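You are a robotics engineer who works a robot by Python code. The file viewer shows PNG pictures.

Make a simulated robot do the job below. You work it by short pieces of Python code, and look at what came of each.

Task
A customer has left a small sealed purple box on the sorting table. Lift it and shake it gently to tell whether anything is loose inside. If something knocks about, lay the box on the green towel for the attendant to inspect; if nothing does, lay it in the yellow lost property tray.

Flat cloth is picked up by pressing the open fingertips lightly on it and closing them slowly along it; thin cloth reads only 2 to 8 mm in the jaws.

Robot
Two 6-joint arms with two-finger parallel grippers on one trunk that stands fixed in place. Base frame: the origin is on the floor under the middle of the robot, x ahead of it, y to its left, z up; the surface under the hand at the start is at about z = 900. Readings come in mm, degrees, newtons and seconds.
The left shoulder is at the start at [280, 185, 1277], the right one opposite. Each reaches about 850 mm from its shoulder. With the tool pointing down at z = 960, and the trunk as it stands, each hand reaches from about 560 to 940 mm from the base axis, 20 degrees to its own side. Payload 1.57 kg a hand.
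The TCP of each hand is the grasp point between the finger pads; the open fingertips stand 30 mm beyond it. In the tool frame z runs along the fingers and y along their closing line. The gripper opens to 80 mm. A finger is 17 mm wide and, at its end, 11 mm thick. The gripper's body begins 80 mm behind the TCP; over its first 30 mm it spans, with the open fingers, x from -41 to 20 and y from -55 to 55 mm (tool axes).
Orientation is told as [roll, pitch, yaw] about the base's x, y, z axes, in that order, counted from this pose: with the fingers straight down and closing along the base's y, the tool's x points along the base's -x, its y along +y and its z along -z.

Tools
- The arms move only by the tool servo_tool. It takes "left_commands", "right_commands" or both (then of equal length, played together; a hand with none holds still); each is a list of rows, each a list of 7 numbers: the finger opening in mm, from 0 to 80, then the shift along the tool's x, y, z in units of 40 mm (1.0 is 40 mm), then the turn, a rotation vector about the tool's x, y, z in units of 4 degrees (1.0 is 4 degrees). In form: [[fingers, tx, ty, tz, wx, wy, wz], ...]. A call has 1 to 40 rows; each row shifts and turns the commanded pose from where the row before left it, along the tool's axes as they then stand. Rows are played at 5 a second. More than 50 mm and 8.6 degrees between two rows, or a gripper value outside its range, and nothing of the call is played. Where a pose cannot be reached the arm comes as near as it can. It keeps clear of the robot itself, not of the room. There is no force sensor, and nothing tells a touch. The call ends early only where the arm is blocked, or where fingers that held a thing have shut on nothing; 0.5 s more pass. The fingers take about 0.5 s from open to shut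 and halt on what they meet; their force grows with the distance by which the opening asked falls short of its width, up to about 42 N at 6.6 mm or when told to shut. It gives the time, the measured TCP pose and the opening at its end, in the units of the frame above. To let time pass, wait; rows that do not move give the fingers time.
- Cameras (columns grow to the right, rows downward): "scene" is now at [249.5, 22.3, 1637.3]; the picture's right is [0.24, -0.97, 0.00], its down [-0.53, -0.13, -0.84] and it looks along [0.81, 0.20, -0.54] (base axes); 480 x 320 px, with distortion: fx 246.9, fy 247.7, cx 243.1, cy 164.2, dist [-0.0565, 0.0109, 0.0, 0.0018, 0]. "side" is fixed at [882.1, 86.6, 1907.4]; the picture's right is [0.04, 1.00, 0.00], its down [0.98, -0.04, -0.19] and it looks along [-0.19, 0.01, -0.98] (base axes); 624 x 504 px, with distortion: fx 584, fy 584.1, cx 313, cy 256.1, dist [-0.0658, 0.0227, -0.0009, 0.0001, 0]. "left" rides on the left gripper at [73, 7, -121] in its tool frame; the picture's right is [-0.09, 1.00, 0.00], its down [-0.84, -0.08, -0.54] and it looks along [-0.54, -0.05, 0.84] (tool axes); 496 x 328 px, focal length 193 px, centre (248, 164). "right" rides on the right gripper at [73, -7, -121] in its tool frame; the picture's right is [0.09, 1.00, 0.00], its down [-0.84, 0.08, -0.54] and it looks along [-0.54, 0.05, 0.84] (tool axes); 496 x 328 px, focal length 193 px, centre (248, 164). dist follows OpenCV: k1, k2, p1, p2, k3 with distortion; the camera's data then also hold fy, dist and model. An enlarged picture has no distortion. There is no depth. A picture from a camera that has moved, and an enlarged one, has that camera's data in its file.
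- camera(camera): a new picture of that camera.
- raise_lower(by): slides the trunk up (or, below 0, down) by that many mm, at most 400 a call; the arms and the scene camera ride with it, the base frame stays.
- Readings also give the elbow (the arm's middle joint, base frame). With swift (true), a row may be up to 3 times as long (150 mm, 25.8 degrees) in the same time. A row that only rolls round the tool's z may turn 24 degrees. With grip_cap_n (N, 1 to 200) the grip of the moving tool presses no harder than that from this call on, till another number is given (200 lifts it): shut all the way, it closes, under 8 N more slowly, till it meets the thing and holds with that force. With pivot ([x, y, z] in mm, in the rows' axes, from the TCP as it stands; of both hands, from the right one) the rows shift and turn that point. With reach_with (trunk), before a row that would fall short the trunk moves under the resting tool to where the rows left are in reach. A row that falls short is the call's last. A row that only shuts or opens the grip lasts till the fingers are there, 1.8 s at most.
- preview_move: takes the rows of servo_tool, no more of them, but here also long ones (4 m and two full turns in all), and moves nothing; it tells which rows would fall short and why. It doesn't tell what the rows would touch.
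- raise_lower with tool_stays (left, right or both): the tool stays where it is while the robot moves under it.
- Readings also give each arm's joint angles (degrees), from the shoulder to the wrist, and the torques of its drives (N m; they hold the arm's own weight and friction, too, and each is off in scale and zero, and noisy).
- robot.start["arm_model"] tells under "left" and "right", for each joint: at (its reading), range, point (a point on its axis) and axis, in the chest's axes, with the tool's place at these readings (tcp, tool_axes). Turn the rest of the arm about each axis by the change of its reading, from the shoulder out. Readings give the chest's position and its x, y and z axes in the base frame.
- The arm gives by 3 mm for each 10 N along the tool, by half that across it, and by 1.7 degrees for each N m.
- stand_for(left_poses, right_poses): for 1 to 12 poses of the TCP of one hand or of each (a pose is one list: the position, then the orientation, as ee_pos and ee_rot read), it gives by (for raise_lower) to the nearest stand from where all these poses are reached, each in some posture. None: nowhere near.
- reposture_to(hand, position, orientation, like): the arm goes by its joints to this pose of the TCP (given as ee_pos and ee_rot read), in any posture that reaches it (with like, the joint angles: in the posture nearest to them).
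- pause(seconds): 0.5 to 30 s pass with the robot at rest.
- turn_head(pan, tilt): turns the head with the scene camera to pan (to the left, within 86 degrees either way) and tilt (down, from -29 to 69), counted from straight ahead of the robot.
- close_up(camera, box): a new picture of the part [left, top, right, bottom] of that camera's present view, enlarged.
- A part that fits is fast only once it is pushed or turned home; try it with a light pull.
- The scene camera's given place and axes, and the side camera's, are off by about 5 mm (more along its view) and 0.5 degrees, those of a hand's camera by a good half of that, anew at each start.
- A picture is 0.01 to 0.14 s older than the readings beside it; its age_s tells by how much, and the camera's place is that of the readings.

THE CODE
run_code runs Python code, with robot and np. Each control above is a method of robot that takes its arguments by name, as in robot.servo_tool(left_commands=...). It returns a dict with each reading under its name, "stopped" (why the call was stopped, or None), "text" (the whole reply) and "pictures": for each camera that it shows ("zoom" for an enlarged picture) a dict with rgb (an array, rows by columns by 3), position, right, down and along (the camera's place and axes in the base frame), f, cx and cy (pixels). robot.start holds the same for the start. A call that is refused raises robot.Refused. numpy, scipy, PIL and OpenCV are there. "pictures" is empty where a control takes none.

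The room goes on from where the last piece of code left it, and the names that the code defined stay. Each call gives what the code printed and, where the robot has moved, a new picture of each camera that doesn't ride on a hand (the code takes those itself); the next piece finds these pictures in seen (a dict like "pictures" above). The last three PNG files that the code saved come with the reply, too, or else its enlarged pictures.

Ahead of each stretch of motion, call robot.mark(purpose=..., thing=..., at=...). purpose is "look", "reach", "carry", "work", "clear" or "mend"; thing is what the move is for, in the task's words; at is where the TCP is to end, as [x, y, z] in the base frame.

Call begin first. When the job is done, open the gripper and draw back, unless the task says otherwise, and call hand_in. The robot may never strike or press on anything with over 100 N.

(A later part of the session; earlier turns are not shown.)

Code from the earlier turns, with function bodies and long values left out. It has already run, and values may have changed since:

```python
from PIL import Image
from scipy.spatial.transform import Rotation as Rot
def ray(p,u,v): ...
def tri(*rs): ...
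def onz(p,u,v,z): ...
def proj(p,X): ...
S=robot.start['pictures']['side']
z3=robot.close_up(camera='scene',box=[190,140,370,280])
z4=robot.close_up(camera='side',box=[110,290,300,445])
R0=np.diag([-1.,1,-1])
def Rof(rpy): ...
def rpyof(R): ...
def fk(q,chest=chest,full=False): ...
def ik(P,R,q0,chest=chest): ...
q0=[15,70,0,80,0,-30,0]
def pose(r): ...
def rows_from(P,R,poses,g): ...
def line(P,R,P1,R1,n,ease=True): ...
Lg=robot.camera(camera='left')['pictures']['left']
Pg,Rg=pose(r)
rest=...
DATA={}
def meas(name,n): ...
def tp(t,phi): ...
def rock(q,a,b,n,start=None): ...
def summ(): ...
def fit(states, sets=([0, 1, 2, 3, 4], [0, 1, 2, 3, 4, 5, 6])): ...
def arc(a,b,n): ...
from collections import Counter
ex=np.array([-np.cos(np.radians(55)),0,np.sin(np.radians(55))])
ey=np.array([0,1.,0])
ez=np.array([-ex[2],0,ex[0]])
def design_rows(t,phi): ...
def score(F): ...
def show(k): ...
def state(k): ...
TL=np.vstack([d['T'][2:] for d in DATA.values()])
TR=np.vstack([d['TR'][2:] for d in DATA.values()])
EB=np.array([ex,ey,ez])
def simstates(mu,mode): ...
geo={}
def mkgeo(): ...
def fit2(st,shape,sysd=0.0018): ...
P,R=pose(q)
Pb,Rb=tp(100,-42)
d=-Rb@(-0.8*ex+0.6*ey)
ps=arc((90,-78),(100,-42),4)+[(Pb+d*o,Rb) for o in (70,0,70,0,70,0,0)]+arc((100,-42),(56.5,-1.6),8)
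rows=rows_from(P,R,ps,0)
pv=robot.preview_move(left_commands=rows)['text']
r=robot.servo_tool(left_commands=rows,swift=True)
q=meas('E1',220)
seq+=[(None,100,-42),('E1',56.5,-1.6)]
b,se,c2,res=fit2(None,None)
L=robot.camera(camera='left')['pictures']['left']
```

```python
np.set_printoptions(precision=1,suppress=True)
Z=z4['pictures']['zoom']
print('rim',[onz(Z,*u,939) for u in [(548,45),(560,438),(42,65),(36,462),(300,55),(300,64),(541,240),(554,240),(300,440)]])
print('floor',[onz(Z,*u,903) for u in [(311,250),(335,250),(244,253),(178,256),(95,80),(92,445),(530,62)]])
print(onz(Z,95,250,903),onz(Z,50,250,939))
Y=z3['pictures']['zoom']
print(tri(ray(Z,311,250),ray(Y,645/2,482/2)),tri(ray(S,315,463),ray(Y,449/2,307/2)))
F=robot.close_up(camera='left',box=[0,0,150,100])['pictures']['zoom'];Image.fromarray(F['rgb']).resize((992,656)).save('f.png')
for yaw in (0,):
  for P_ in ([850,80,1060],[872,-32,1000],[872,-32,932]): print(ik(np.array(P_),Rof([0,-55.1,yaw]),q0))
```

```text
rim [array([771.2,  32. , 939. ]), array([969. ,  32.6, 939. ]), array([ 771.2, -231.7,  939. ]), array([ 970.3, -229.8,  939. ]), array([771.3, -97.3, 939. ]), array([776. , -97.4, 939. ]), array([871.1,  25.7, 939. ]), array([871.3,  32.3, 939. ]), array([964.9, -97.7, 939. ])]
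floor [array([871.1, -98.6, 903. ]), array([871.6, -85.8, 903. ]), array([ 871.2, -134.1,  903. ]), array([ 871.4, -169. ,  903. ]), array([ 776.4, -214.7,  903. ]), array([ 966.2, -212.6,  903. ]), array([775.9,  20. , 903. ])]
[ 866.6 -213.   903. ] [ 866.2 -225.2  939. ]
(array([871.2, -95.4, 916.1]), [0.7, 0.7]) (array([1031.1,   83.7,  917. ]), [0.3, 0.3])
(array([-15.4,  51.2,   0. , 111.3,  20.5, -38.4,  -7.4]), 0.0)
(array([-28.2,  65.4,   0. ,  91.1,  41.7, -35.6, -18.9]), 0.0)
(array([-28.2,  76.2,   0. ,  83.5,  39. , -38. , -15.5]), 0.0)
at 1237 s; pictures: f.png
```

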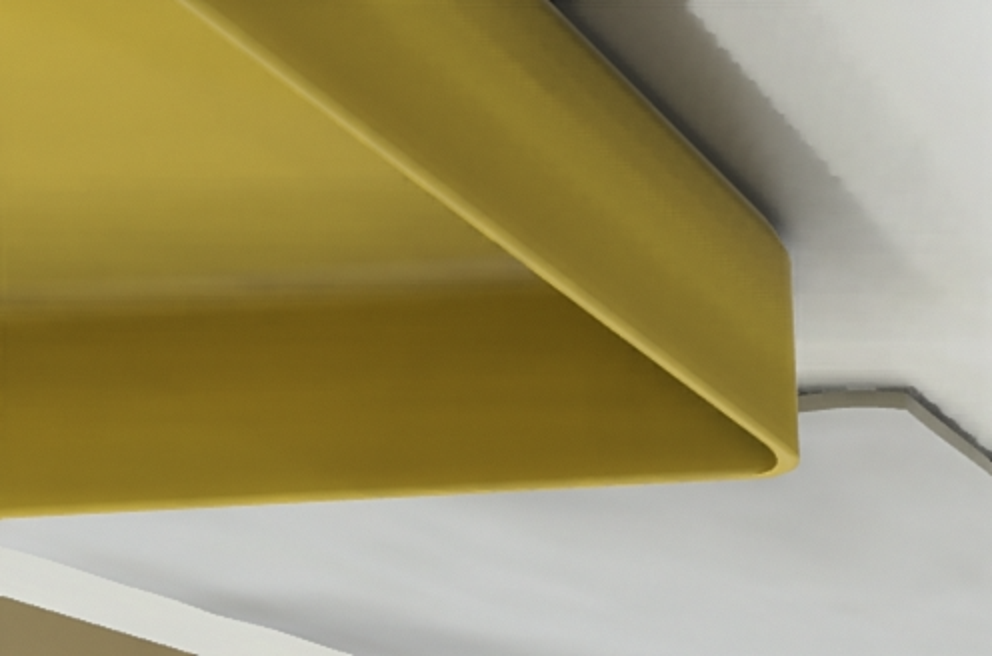

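```python
print(tri(ray(Z,553,436),ray(F,792/2,468/2)))
P,R=pose(q);Tg=np.array([872,-35,940.]);RT=Rof([0,0,-2])@R0.T@Rg;print(rpyof(RT))
w=Rot.from_matrix(R.T@RT).as_rotvec();ps=[];n=15
c1=np.array([860,40,1080.]);c2_=np.array([872,-35,1080.]);c3=np.array([872,-35,1020.])
for i in range(1,n+1):
    s=(1-np.cos(np.pi*i/n))/2
    p=(1-s)**4*P+4*s*(1-s)**3*c1+6*s*s*(1-s)**2*c2_+4*s**3*(1-s)*c3+s**4*Tg
    ps.append((p,R@Rot.from_rotvec(w*min(1,s*1.5)).as_matrix()))
print(np.array([p for p,_ in ps]))
rows=rows_from(P,R,ps,0);print(max(np.linalg.norm(x[1:4])*40 for x in rows))
pv=robot.preview_move(left_commands=rows)['text'];print(pv);assert 'every row' in pv
robot.mark(purpose='carry',thing='purple box',at=[872,-35,931])
r=robot.servo_tool(left_commands=rows);print(r['text'])
L=robot.camera(camera='left')['pictures']['left'];Image.fromarray(L['rgb']).resize((992,656)).save('l.png')
c=robot.close_up(camera='side',box=[140,270,330,425])['pictures']['zoom'];Image.fromarray(c['rgb']).save('c.png')
s_=robot.close_up(camera='scene',box=[245,195,380,285])['pictures']['zoom'];Image.fromarray(s_['rgb']).resize((960,640)).save('s.png')
```

```text
(array([965.3,  26.2, 945. ]), [3.9, 3.9])
[ -0.2 -55.1  -0. ]
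[[ 832.8  191.8 1086.2]
 [ 836.3  172.2 1085.4]
 [ 841.6  142.6 1084.2]
 [ 847.8  107.2 1082.1]
 [ 854.2   70.6 1078.7]
 [ 859.9   36.9 1072.7]
 [ 864.6    9.4 1063.1]
 [ 868.   -10.7 1049.1]
 [ 870.1  -23.6 1031.2]
 [ 871.3  -30.6 1010.4]
 [ 871.8  -33.7  989. ]
 [ 872.   -34.7  969.3]
 [ 872.   -35.   953.6]
 [ 872.   -35.   943.5]
 [ 872.   -35.   940. ]]
37.34327421585703
every row is in reach
t: 1240.2
left_ee_pos: [871.2, -34.0, 940.1]
left_ee_rot: [0.1, -55.3, -0.1]
left_gripper_width: 66.2
left_joint angles: [-28.3, 74.8, 0.0, 84.8, 39.1, -38.1, -15.7]
left_joint torques: [0.0, -18.53, -1.2, -4.6, -0.25, -1.13, 0.14]
left_elbow: [565.3, 28.6, 1327.7]
right_ee_pos: [580.9, -180.6, 1235.7]
right_ee_rot: [0.0, 0.0, 0.0]
right_gripper_width: 79.9
right_joint angles: [-0.8, 1.7, 0.0, 124.5, 0.0, 53.8, 0.8]
right_joint torques: [-0.41, -6.73, 0.3, -5.1, -0.02, 0.11, -0.06]
right_elbow: [324.1, -183.7, 1603.0]
left joints allow a turn about the tool's z of: [150.0, -180.0]
trunk travel left (down, up): [-872.0, 118.0]
chest position: [280.0, 1.2, 1277.1]
chest axes: [[1.0, 0.0, -0.0001], [0.0, 1.0, 0.0], [0.0001, 0.0, 1.0]]
head pan, tilt: [14.1, 32.8]
at 1240 s; pictures: scene, side, l.png, c.png, s.png
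```

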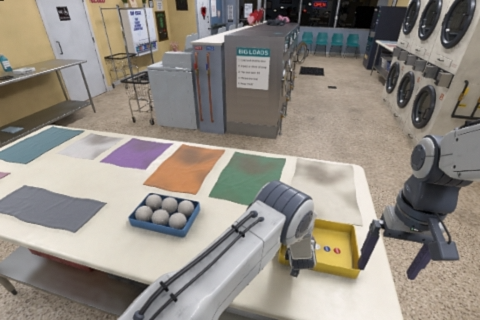

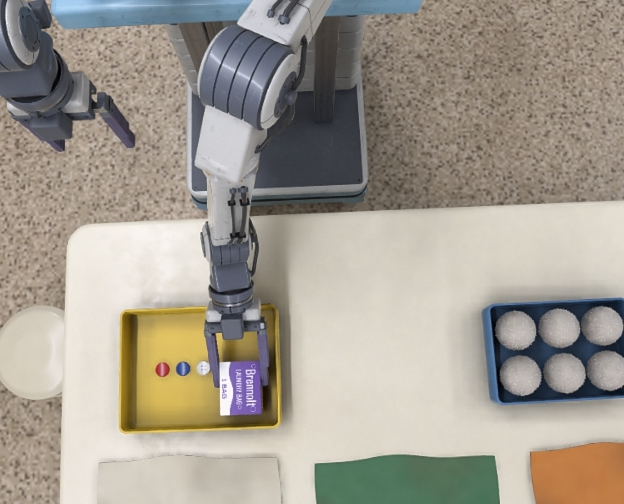

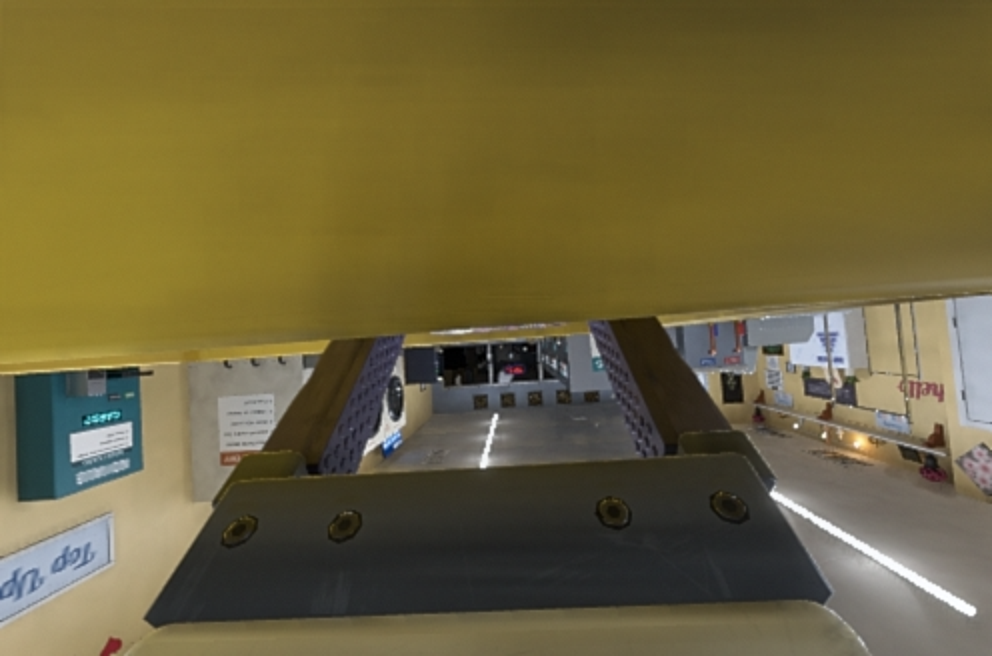

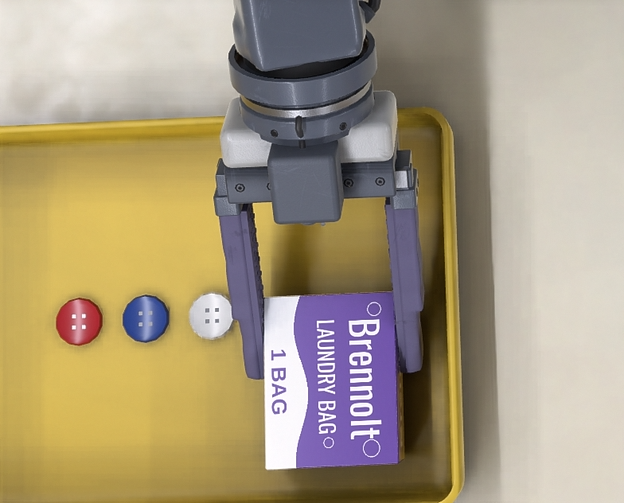

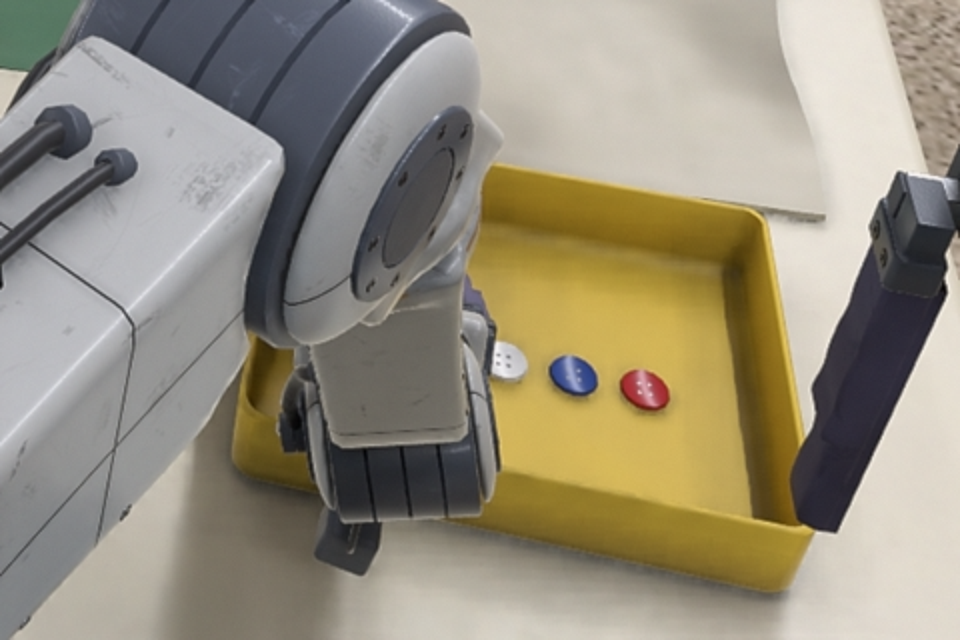

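```python
P,R=pose(r)
robot.mark(purpose='carry',thing='purple box',at=[871,-34,930.5])
r=robot.servo_tool(left_commands=rows_from(P,R,line(P,R,[871.2,-34,930.3],RT,4),0));print(r['text'])
T_,q=rest(2)
```

```text
t: 1241.2
left_ee_pos: [870.9, -31.9, 931.7]
left_ee_rot: [0.0, -55.4, 0.0]
left_gripper_width: 66.2
left_joint angles: [-28.2, 76.2, 0.0, 83.6, 38.7, -38.4, -15.2]
left_joint torques: [-1.1, -16.24, -1.24, -3.39, -0.24, -0.31, 0.11]
left_elbow: [570.7, 29.3, 1320.9]
right_ee_pos: [580.8, -180.5, 1235.9]
right_ee_rot: [0.0, 0.0, 0.0]
right_gripper_width: 79.9
right_joint angles: [-0.8, 1.7, 0.0, 124.5, 0.0, 53.8, 0.8]
right_joint torques: [-0.3, -6.64, 0.44, -5.06, -0.02, 0.03, -0.04]
right_elbow: [326.5, -183.9, 1607.1]
left joints allow a turn about the tool's z of: [150.0, -180.0]
trunk travel left (down, up): [-872.0, 118.0]
chest position: [279.9, 1.3, 1277.3]
chest axes: [[1.0, 0.0001, 0.0], [-0.0001, 1.0, 0.0], [0.0, 0.0, 1.0]]
head pan, tilt: [14.1, 32.8]
1241.7 [-0.81, -16.7, -1.22, -3.25, -0.07, 0.11, 0.11] [871.0, -31.9, 931.7] [-0.1, -55.2, -0.1] 66.2
1242.2 [-0.83, -16.46, -1.23, -3.29, -0.12, -0.08, 0.14] [870.9, -32.0, 931.7] [-0.1, -55.2, -0.1] 66.2
at 1242 s; pictures: scene, side
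```

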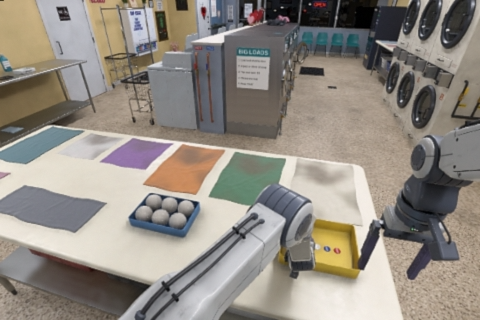

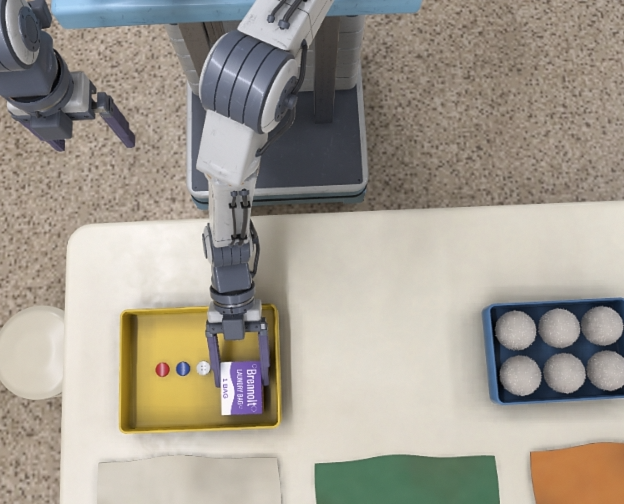

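```python
End=np.array([780,40,1110.])
robot.mark(purpose='clear',thing='purple box',at=End.tolist())
r=robot.servo_tool(left_commands=[[77,0,0,0,0,0,0]]);print(r['left_ee_pos'],r['left_gripper_width'],r['left_joint torques'])
assert r['left_gripper_width']>73
P,R=pose(r);ps=[];n=11
for i in range(1,n+1):
    s=(1-np.cos(np.pi*i/n))/2
    ps.append(((1-s)**3*P+3*s*(1-s)**2*(P+[0,0,90])+3*s*s*(1-s)*(P+[0,0,150])+s**3*End,R))
print(np.array([p for p,_ in ps]))
rows=rows_from(P,R,ps,[77]*5+[80]*6)
pv=robot.preview_move(left_commands=rows)['text'];assert 'every row' in pv,pv
r=robot.servo_tool(left_commands=rows);print(r['text'])
L=robot.camera(camera='left')['pictures']['left'];Image.fromarray(L['rgb']).resize((992,656)).save('l.png')
c=robot.close_up(camera='side',box=[110,290,300,445])['pictures']['zoom'];Image.fromarray(c['rgb']).save('c.png')
```

```text
[871.0, -34.2, 929.8] 77.3 [0.39, -18.09, -1.26, -4.42, -0.21, -0.82, 0.12]
[[ 871.   -34.2  935.2]
 [ 871.   -34.2  950.7]
 [ 870.5  -33.8  973.7]
 [ 868.7  -32.3 1001. ]
 [ 863.8  -28.3 1029.1]
 [ 854.   -20.4 1054.7]
 [ 838.7   -7.9 1075.9]
 [ 819.4    7.8 1091.7]
 [ 800.    23.7 1102.2]
 [ 785.4   35.6 1108.1]
 [ 780.    40.  1110. ]]
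t: 1245.6
left_ee_pos: [779.8, 42.2, 1109.3]
left_ee_rot: [-0.1, -55.2, -0.1]
left_gripper_width: 80.0
left_joint angles: [-24.4, 39.1, 0.0, 125.5, 30.5, -41.5, -9.3]
left_joint torques: [-0.19, -14.41, -1.24, -3.51, -0.07, -1.03, 0.13]
left_elbow: [495.2, 86.6, 1510.5]
right_ee_pos: [580.9, -180.6, 1235.8]
right_ee_rot: [0.0, 0.0, 0.0]
right_gripper_width: 79.9
right_joint angles: [-0.8, 1.7, 0.0, 124.5, 0.0, 53.8, 0.8]
right_joint torques: [-0.49, -7.36, 0.39, -5.22, -0.04, 0.09, -0.05]
right_elbow: [324.4, -184.0, 1605.0]
left joints allow a turn about the tool's z of: [160.0, -180.0]
trunk travel left (down, up): [-872.0, 118.0]
chest position: [280.0, 1.2, 1277.1]
chest axes: [[1.0, 0.0, -0.0001], [0.0, 1.0, 0.0], [0.0001, 0.0, 1.0]]
head pan, tilt: [14.1, 32.8]
at 1246 s; pictures: scene, side, l.png, c.png
```

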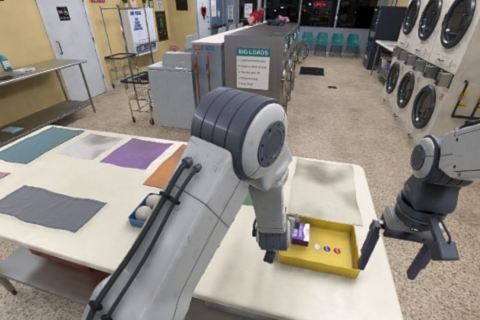

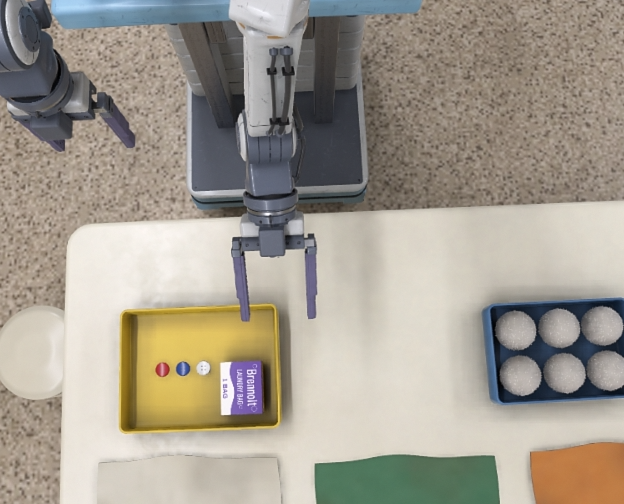

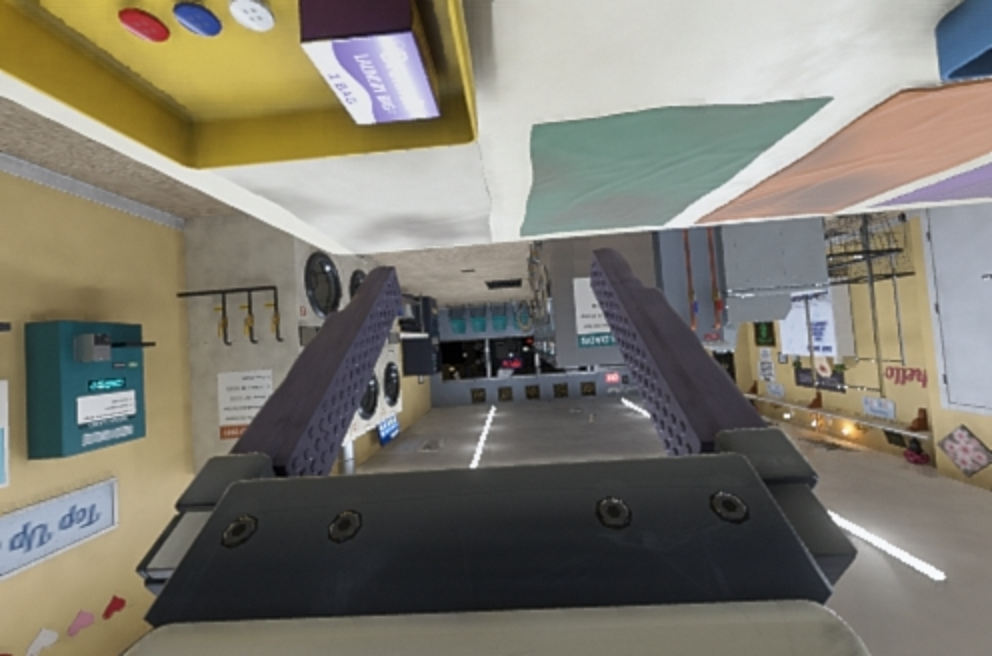

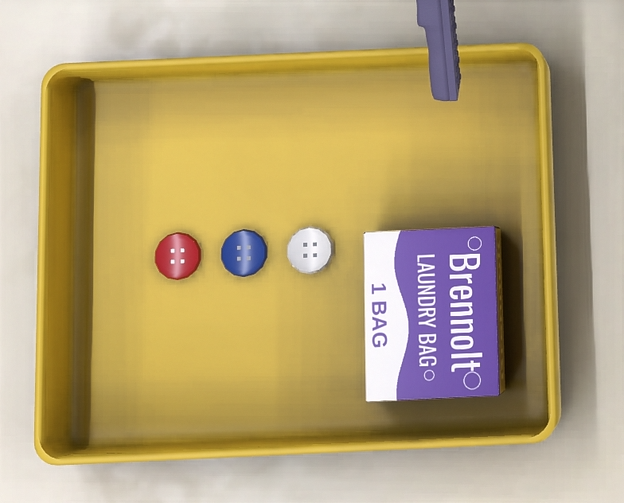

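Request:
hand_in()

```text
Handed in.
```

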